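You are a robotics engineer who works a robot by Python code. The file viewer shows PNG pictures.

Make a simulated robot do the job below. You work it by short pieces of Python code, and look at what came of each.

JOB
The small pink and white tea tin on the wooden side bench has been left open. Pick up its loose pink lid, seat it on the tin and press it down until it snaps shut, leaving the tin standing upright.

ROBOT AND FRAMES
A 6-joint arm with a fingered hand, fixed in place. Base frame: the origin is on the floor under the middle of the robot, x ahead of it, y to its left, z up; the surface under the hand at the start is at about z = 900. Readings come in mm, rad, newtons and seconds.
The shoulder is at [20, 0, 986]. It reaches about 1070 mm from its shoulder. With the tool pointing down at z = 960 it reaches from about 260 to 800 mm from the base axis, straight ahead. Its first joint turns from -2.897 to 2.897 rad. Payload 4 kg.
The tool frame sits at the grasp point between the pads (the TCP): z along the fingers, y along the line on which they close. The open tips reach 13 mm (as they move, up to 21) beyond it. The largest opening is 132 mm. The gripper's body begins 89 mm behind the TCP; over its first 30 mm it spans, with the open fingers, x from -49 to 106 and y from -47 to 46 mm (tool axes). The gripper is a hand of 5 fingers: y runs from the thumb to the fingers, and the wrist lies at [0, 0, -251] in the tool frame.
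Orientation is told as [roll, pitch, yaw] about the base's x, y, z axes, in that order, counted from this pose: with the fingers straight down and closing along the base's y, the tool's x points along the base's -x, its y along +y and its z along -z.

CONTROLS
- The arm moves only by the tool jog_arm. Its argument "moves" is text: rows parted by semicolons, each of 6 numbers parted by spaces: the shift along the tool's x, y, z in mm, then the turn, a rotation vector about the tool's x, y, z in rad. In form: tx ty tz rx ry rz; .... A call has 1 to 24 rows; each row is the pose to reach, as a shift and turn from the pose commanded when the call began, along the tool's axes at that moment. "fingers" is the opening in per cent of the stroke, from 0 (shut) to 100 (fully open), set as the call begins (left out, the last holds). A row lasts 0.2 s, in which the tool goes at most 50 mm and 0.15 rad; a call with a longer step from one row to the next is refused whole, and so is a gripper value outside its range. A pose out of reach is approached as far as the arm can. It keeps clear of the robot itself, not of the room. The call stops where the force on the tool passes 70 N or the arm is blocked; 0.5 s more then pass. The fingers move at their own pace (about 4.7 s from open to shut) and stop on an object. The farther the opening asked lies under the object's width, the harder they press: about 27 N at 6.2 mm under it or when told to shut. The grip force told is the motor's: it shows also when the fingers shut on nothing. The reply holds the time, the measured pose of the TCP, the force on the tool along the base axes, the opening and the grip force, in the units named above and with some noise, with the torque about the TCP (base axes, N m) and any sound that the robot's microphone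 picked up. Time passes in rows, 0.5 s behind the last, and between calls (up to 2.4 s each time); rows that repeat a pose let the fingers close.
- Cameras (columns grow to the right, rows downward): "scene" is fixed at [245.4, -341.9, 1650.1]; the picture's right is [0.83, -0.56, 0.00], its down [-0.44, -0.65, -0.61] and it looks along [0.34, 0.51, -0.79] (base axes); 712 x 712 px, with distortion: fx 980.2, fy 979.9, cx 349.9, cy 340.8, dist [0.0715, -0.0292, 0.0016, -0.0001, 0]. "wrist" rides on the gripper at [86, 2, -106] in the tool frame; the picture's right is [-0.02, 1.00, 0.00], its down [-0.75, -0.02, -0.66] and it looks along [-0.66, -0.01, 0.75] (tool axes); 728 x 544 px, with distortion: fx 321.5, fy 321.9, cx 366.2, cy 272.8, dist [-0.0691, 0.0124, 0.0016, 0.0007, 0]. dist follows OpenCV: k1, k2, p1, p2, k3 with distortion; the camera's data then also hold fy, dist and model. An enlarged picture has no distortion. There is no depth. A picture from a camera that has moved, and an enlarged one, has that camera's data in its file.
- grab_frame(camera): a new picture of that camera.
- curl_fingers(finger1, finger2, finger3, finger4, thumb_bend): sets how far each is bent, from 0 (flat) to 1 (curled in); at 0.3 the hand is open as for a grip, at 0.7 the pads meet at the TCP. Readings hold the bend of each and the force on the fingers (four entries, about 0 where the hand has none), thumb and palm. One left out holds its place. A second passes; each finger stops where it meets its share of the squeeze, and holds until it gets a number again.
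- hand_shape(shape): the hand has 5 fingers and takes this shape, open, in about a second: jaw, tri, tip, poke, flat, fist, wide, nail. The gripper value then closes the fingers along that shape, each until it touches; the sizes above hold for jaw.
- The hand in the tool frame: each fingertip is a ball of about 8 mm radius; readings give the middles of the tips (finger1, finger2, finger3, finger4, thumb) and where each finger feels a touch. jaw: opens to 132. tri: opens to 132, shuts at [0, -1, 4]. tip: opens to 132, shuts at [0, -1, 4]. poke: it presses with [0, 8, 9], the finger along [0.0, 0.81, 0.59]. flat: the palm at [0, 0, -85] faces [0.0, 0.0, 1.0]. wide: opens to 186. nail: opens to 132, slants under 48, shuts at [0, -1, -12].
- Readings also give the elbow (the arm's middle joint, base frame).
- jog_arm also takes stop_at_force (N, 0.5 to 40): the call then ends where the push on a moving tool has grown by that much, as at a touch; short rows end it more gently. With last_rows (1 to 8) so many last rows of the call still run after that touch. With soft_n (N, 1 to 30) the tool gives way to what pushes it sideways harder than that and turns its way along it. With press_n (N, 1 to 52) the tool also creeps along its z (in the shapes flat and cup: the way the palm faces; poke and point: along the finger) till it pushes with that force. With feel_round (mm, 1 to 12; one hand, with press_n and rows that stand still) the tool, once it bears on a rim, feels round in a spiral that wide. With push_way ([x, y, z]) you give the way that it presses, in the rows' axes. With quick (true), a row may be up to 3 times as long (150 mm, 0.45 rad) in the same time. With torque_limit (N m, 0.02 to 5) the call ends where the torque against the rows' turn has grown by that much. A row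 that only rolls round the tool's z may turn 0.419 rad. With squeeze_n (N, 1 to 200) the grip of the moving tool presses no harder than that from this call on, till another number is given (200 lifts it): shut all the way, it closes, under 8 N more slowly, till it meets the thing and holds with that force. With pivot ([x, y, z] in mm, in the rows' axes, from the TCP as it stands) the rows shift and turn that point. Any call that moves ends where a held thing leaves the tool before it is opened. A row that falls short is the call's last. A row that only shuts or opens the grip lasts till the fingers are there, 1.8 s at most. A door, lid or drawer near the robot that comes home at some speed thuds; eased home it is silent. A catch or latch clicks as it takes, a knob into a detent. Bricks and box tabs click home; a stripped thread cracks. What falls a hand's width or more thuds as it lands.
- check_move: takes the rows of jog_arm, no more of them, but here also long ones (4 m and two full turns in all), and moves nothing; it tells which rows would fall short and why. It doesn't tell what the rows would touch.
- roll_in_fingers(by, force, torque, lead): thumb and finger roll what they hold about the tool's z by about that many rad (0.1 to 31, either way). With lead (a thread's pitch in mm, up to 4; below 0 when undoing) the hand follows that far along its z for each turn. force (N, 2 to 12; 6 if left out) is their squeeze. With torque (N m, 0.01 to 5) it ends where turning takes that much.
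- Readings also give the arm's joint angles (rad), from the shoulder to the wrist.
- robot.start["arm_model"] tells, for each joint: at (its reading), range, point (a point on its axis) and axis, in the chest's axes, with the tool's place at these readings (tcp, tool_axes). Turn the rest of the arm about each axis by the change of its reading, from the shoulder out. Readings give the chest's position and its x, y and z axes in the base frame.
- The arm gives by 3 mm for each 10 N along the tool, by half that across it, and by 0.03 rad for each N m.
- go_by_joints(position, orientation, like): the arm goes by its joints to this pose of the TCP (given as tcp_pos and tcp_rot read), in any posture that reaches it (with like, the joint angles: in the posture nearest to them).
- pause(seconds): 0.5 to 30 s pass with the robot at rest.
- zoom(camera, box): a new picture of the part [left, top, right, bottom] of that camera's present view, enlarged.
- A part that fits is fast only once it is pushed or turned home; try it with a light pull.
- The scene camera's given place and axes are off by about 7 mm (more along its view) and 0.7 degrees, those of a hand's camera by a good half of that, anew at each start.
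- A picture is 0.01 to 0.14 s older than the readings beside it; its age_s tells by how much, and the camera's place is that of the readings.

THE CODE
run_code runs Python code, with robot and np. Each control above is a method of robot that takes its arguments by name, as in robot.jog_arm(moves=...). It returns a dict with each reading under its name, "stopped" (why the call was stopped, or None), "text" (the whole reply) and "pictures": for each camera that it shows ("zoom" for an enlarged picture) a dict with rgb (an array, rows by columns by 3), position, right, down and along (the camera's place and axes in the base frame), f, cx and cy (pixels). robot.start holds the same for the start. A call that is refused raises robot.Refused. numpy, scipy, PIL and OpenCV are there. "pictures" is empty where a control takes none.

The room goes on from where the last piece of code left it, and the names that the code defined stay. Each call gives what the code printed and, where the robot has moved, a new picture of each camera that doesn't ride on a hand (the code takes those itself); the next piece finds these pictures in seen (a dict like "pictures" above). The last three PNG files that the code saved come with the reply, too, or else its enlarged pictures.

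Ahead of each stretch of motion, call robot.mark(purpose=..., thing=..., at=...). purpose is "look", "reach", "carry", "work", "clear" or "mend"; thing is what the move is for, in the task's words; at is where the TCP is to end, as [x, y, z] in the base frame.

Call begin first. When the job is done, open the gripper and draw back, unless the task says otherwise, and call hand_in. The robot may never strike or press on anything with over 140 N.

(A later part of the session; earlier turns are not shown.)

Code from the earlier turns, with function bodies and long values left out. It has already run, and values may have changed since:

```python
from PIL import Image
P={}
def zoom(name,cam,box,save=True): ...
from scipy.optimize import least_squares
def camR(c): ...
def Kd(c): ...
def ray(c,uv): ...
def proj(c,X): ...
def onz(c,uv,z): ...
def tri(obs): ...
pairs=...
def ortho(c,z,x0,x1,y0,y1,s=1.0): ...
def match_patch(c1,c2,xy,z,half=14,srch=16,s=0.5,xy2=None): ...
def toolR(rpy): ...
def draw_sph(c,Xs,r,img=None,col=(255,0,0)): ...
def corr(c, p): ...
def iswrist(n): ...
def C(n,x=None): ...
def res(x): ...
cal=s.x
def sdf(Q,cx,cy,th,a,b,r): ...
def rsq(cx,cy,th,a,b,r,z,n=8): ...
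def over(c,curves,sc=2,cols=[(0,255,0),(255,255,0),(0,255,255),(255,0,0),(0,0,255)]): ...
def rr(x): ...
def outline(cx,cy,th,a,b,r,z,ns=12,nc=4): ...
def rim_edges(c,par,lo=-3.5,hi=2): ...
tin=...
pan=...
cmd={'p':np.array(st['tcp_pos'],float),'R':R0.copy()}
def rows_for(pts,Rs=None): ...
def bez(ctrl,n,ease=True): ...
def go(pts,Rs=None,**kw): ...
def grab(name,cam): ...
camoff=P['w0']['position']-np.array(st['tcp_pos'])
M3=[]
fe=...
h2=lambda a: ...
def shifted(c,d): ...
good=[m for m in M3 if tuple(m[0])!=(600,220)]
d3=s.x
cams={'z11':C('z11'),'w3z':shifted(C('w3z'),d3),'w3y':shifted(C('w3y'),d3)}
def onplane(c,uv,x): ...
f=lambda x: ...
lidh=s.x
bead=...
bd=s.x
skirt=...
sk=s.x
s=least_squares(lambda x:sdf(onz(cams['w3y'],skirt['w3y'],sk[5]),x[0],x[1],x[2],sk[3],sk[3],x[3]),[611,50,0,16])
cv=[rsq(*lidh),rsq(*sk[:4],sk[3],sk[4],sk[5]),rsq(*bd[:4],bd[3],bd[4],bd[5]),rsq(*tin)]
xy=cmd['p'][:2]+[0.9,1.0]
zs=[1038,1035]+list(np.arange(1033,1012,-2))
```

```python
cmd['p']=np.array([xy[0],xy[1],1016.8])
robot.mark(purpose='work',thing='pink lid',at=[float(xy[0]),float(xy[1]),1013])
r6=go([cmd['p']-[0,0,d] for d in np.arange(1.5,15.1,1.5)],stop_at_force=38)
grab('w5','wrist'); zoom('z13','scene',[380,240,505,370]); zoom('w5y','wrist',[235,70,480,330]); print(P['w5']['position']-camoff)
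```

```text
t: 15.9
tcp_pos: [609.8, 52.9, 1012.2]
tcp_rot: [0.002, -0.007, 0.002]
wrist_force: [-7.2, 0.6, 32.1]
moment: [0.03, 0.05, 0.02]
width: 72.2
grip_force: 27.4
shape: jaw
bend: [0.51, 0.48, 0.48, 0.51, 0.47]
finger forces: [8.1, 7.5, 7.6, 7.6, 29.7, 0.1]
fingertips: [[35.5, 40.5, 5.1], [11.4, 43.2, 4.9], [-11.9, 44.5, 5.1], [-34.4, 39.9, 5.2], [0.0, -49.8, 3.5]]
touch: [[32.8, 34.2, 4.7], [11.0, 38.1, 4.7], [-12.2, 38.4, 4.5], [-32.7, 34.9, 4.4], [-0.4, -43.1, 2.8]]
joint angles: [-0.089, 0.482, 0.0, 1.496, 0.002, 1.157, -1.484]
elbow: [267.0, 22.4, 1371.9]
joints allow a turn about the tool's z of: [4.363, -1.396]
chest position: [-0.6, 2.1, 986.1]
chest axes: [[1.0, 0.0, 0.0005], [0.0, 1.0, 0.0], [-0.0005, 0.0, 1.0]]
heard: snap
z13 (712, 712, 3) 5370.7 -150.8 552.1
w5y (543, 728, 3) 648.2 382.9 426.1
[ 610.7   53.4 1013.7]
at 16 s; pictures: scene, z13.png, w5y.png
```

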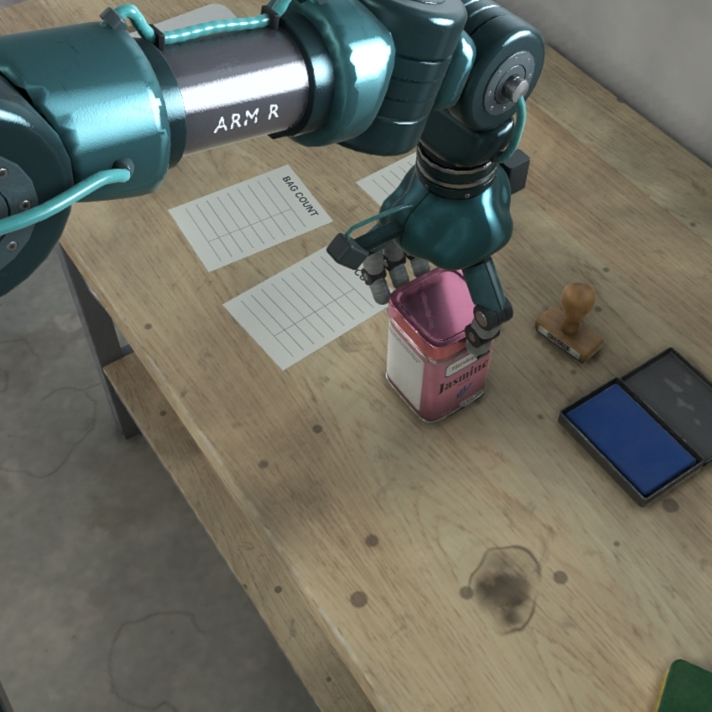

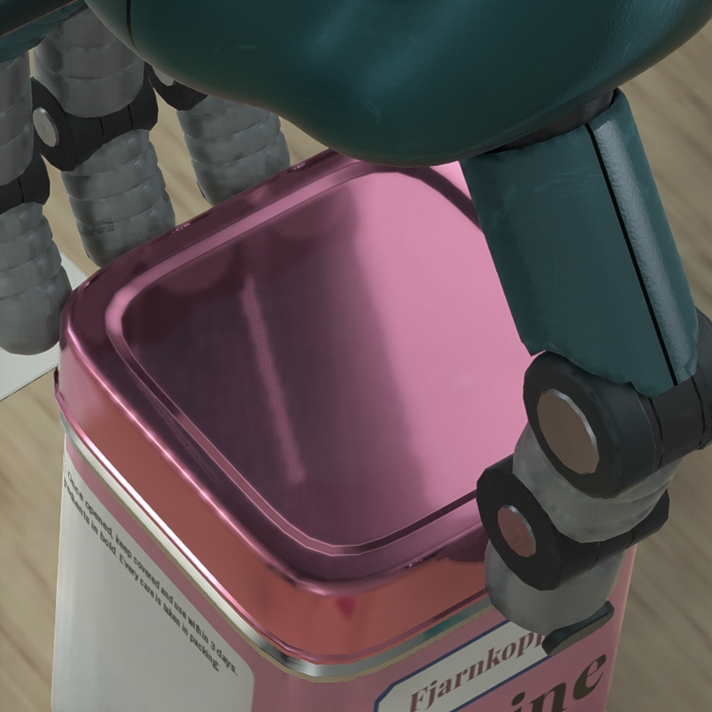

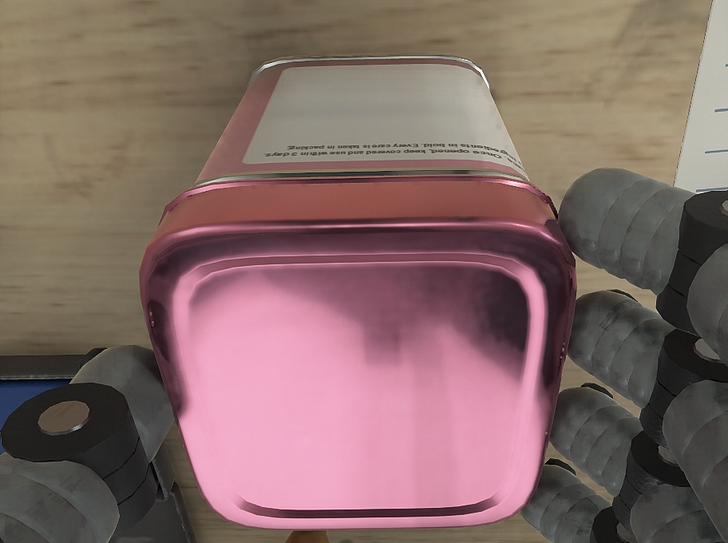

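```python
robot.mark(purpose='work',thing='pink lid',at=[float(xy[0]),float(xy[1]),1018])
r7=go([[xy[0],xy[1],z] for z in (1006,1011,1015,1018,1018,1018,1018)])
grab('w6','wrist'); zoom('z14','scene',[360,255,530,435],False); zoom('w6y','wrist',[235,70,480,330]); print(P['w6']['position']-camoff)
Image.fromarray(np.hstack([P['z1']['rgb'],P['z14']['rgb']])).save('b.png')
```

```text
t: 17.4
tcp_pos: [609.3, 53.8, 1015.9]
tcp_rot: [0.001, -0.002, 0.0]
wrist_force: [-0.1, 0.4, -2.3]
mean force: [0.31, -0.09, -2.61]
moment: [0.04, 0.01, -0.01]
width: 72.0
grip_force: 27.0
shape: jaw
bend: [0.51, 0.48, 0.48, 0.51, 0.47]
finger forces: [7.0, 6.7, 6.7, 7.5, 27.7, 0.0]
fingertips: [[35.5, 40.5, 5.1], [11.4, 43.2, 4.9], [-11.9, 44.5, 5.1], [-34.4, 39.9, 5.2], [0.0, -49.8, 3.5]]
touch: [[33.2, 33.6, 4.7], [10.9, 38.4, 4.7], [-12.2, 37.3, 5.6], [-32.9, 35.7, 5.2], [-0.3, -42.2, 4.1]]
joint angles: [-0.089, 0.485, 0.0, 1.484, 0.0, 1.173, -1.48]
elbow: [267.2, 21.2, 1369.4]
joints allow a turn about the tool's z of: [4.363, -1.396]
chest position: [-0.2, 2.1, 986.1]
chest axes: [[1.0, 0.0, 0.0], [0.0, 1.0, 0.0], [0.0, 0.0, 1.0]]
z14 (712, 712, 3) 3879.0 -19.6 339.5
w6y (543, 728, 3) 648.2 382.9 426.1
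[ 610.9   53.  1016.5]
at 17 s; pictures: scene, w6y.png, b.png
```

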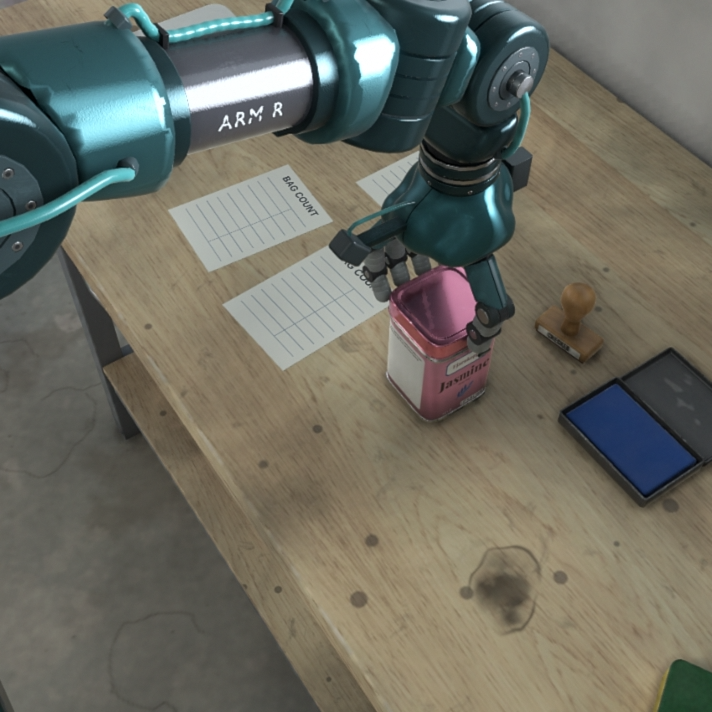

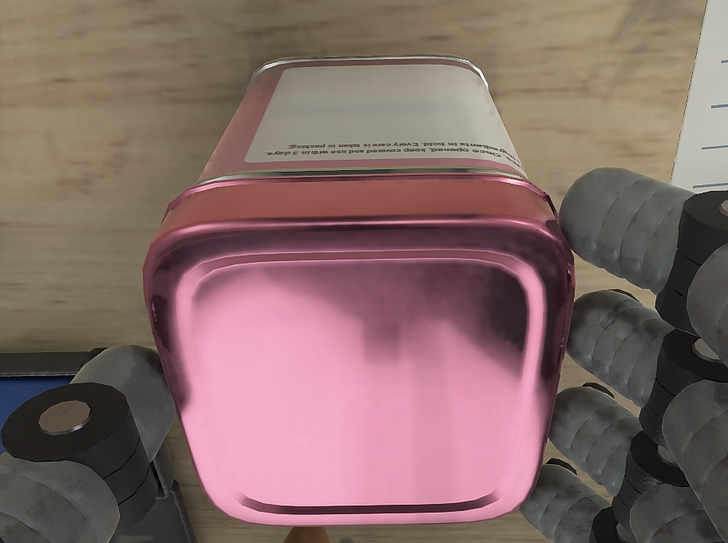

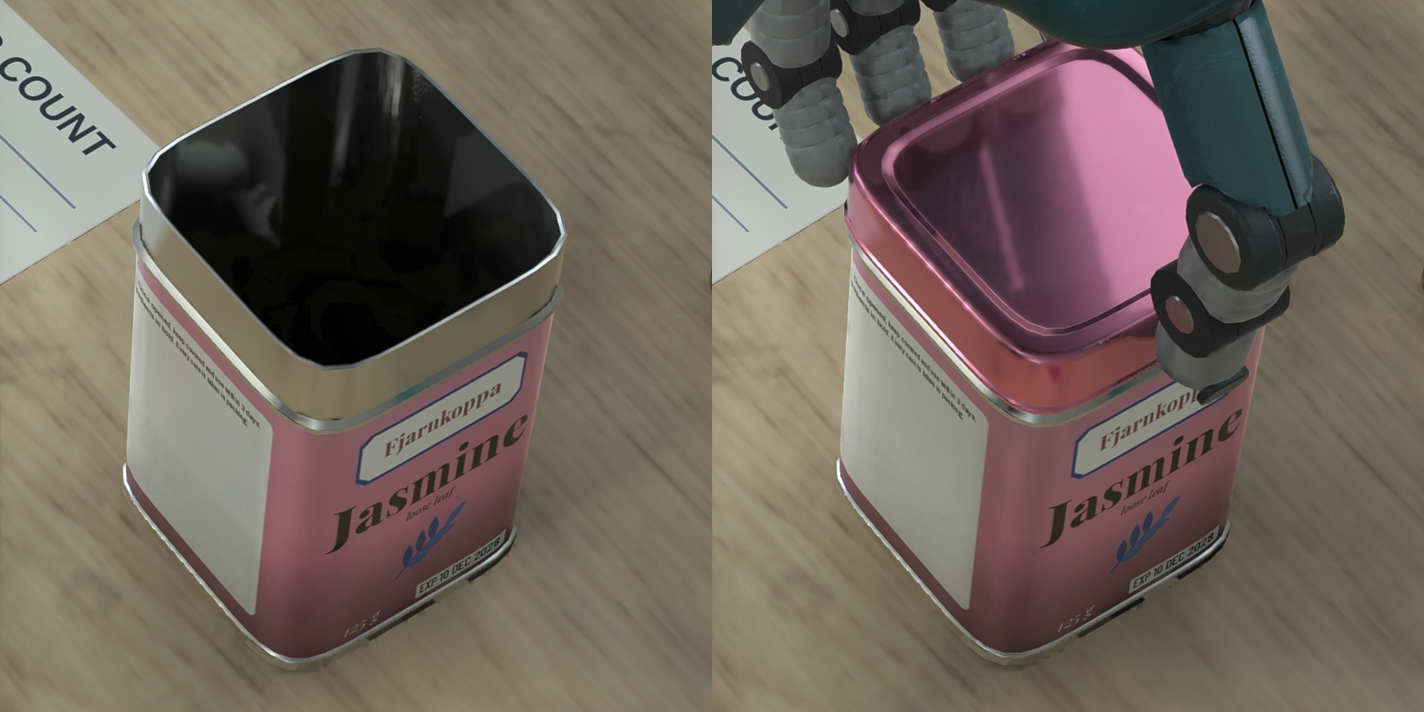

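```python
robot.mark(purpose='carry',thing='tea tin',at=[float(xy[0]),float(xy[1]),1014.5])
r8=go([[xy[0],xy[1],z] for z in (1016,1014.5)])
assert r8['wrist_force'][2]>-1.5
up=[float(xy[0])-25,float(xy[1])+10,1130.]
robot.mark(purpose='clear',thing='tea tin',at=up)
r9=go([cmd['p']],fingers=76)
assert r9['width']>92
r10=go(bez([cmd['p'],cmd['p']+[0,0,90],up],7),fingers=100)
grab('w7','wrist'); zoom('z15','scene',[360,255,530,435],False); zoom('w7y','wrist',[240,90,470,290])
Image.fromarray(np.hstack([P['z1']['rgb'],P['z15']['rgb']])).save('b.png')
```

```text
t: 18.0
tcp_pos: [609.4, 52.9, 1014.3]
tcp_rot: [0.001, -0.004, -0.001]
wrist_force: [1.6, -0.8, 4.1]
moment: [0.01, -0.03, 0.0]
width: 71.9
grip_force: 27.1
shape: jaw
bend: [0.51, 0.48, 0.48, 0.51, 0.47]
finger forces: [6.8, 6.6, 6.5, 7.3, 28.4, 0.0]
fingertips: [[35.5, 40.5, 5.1], [11.4, 43.2, 4.9], [-11.9, 44.5, 5.1], [-34.4, 39.9, 5.2], [0.0, -49.8, 3.5]]
touch: [[33.2, 34.2, 5.3], [10.8, 38.0, 4.8], [-12.2, 37.6, 5.0], [-33.0, 35.1, 5.2], [-0.3, -43.4, 2.2]]
joint angles: [-0.089, 0.482, 0.0, 1.492, -0.002, 1.164, -1.482]
elbow: [265.6, 22.9, 1368.4]
joints allow a turn about the tool's z of: [4.363, -1.396]
chest position: [-0.2, 2.1, 986.1]
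chest axes: [[1.0, 0.0, 0.0001], [0.0, 1.0, 0.0], [-0.0001, 0.0, 1.0]]
t: 20.2
tcp_pos: [609.3, 52.9, 1014.4]
tcp_rot: [0.0, 0.001, 0.0]
wrist_force: [-0.3, -0.1, -0.5]
mean force: [0.17, -0.21, 0.24]
moment: [0.0, -0.01, 0.01]
width: 99.0
grip_force: 0.1
shape: jaw
bend: [0.4, 0.4, 0.4, 0.4, 0.4]
finger forces: [0.0, 0.0, 0.1, 0.0, 0.0, 0.0]
fingertips: [[35.0, 57.8, 5.2], [11.3, 56.6, 4.9], [-12.0, 58.1, 5.1], [-34.7, 58.9, 4.4], [-0.2, -60.1, 3.4]]
joint angles: [-0.089, 0.483, 0.0, 1.491, 0.0, 1.168, -1.482]
elbow: [265.3, 20.6, 1369.4]
joints allow a turn about the tool's z of: [4.363, -1.396]
chest position: [-0.2, 2.1, 986.1]
chest axes: [[1.0, 0.0, 0.0], [0.0, 1.0, 0.0], [0.0, 0.0, 1.0]]
t: 22.1
tcp_pos: [584.6, 62.4, 1130.3]
tcp_rot: [0.0, 0.001, 0.0]
wrist_force: [-0.8, -0.3, -0.8]
moment: [0.0, -0.02, 0.0]
width: 131.9
grip_force: 0.0
shape: jaw
bend: [0.29, 0.3, 0.3, 0.3, 0.29]
finger forces: [0.0, 0.0, 0.0, 0.1, 0.1, 0.0]
fingertips: [[35.1, 74.5, 4.5], [11.5, 74.2, 4.3], [-12.2, 73.3, 5.3], [-35.7, 74.0, 5.0], [0.0, -76.2, 2.8]]
joint angles: [-0.112, 0.384, 0.0, 1.33, 0.0, 1.428, -1.459]
elbow: [226.7, 23.5, 1392.6]
joints allow a turn about the tool's z of: [4.363, -1.571]
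chest position: [-0.2, 2.1, 986.1]
chest axes: [[1.0, 0.0, 0.0], [0.0, 1.0, 0.0], [0.0, 0.0, 1.0]]
z15 (712, 712, 3) 3879.0 -19.6 339.5
w7y (543, 728, 3) 844.5 395.4 497.3
at 22 s; pictures: scene, w7y.png, b.png
```

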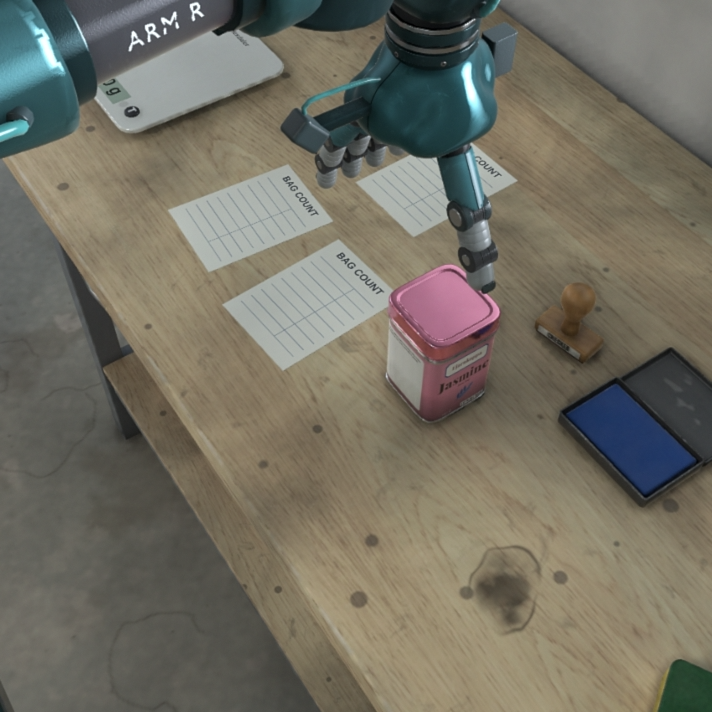

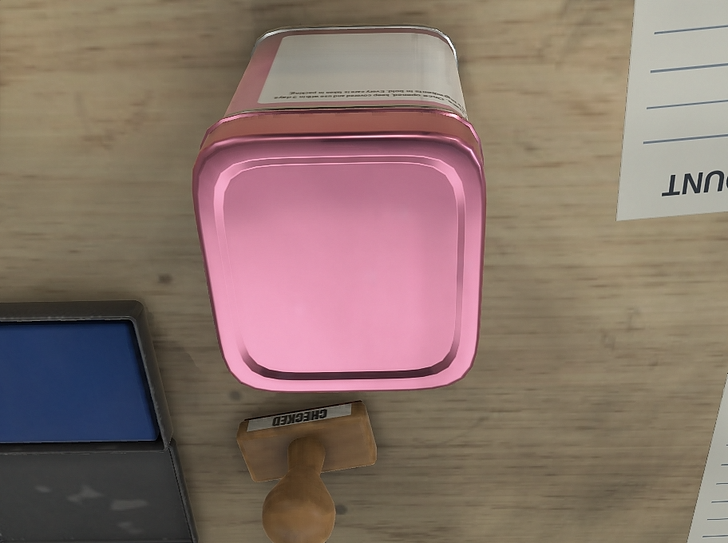

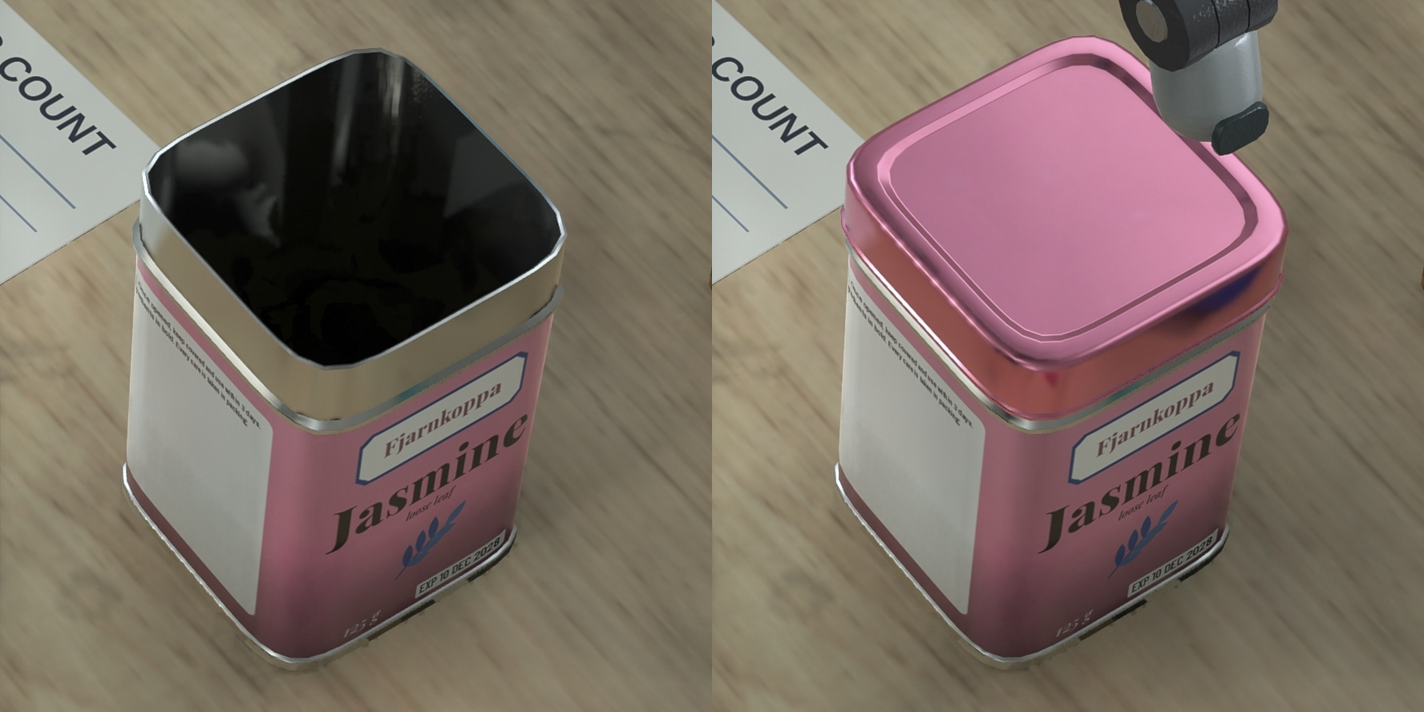

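Request:
hand_in()

```text
Handed in.
```

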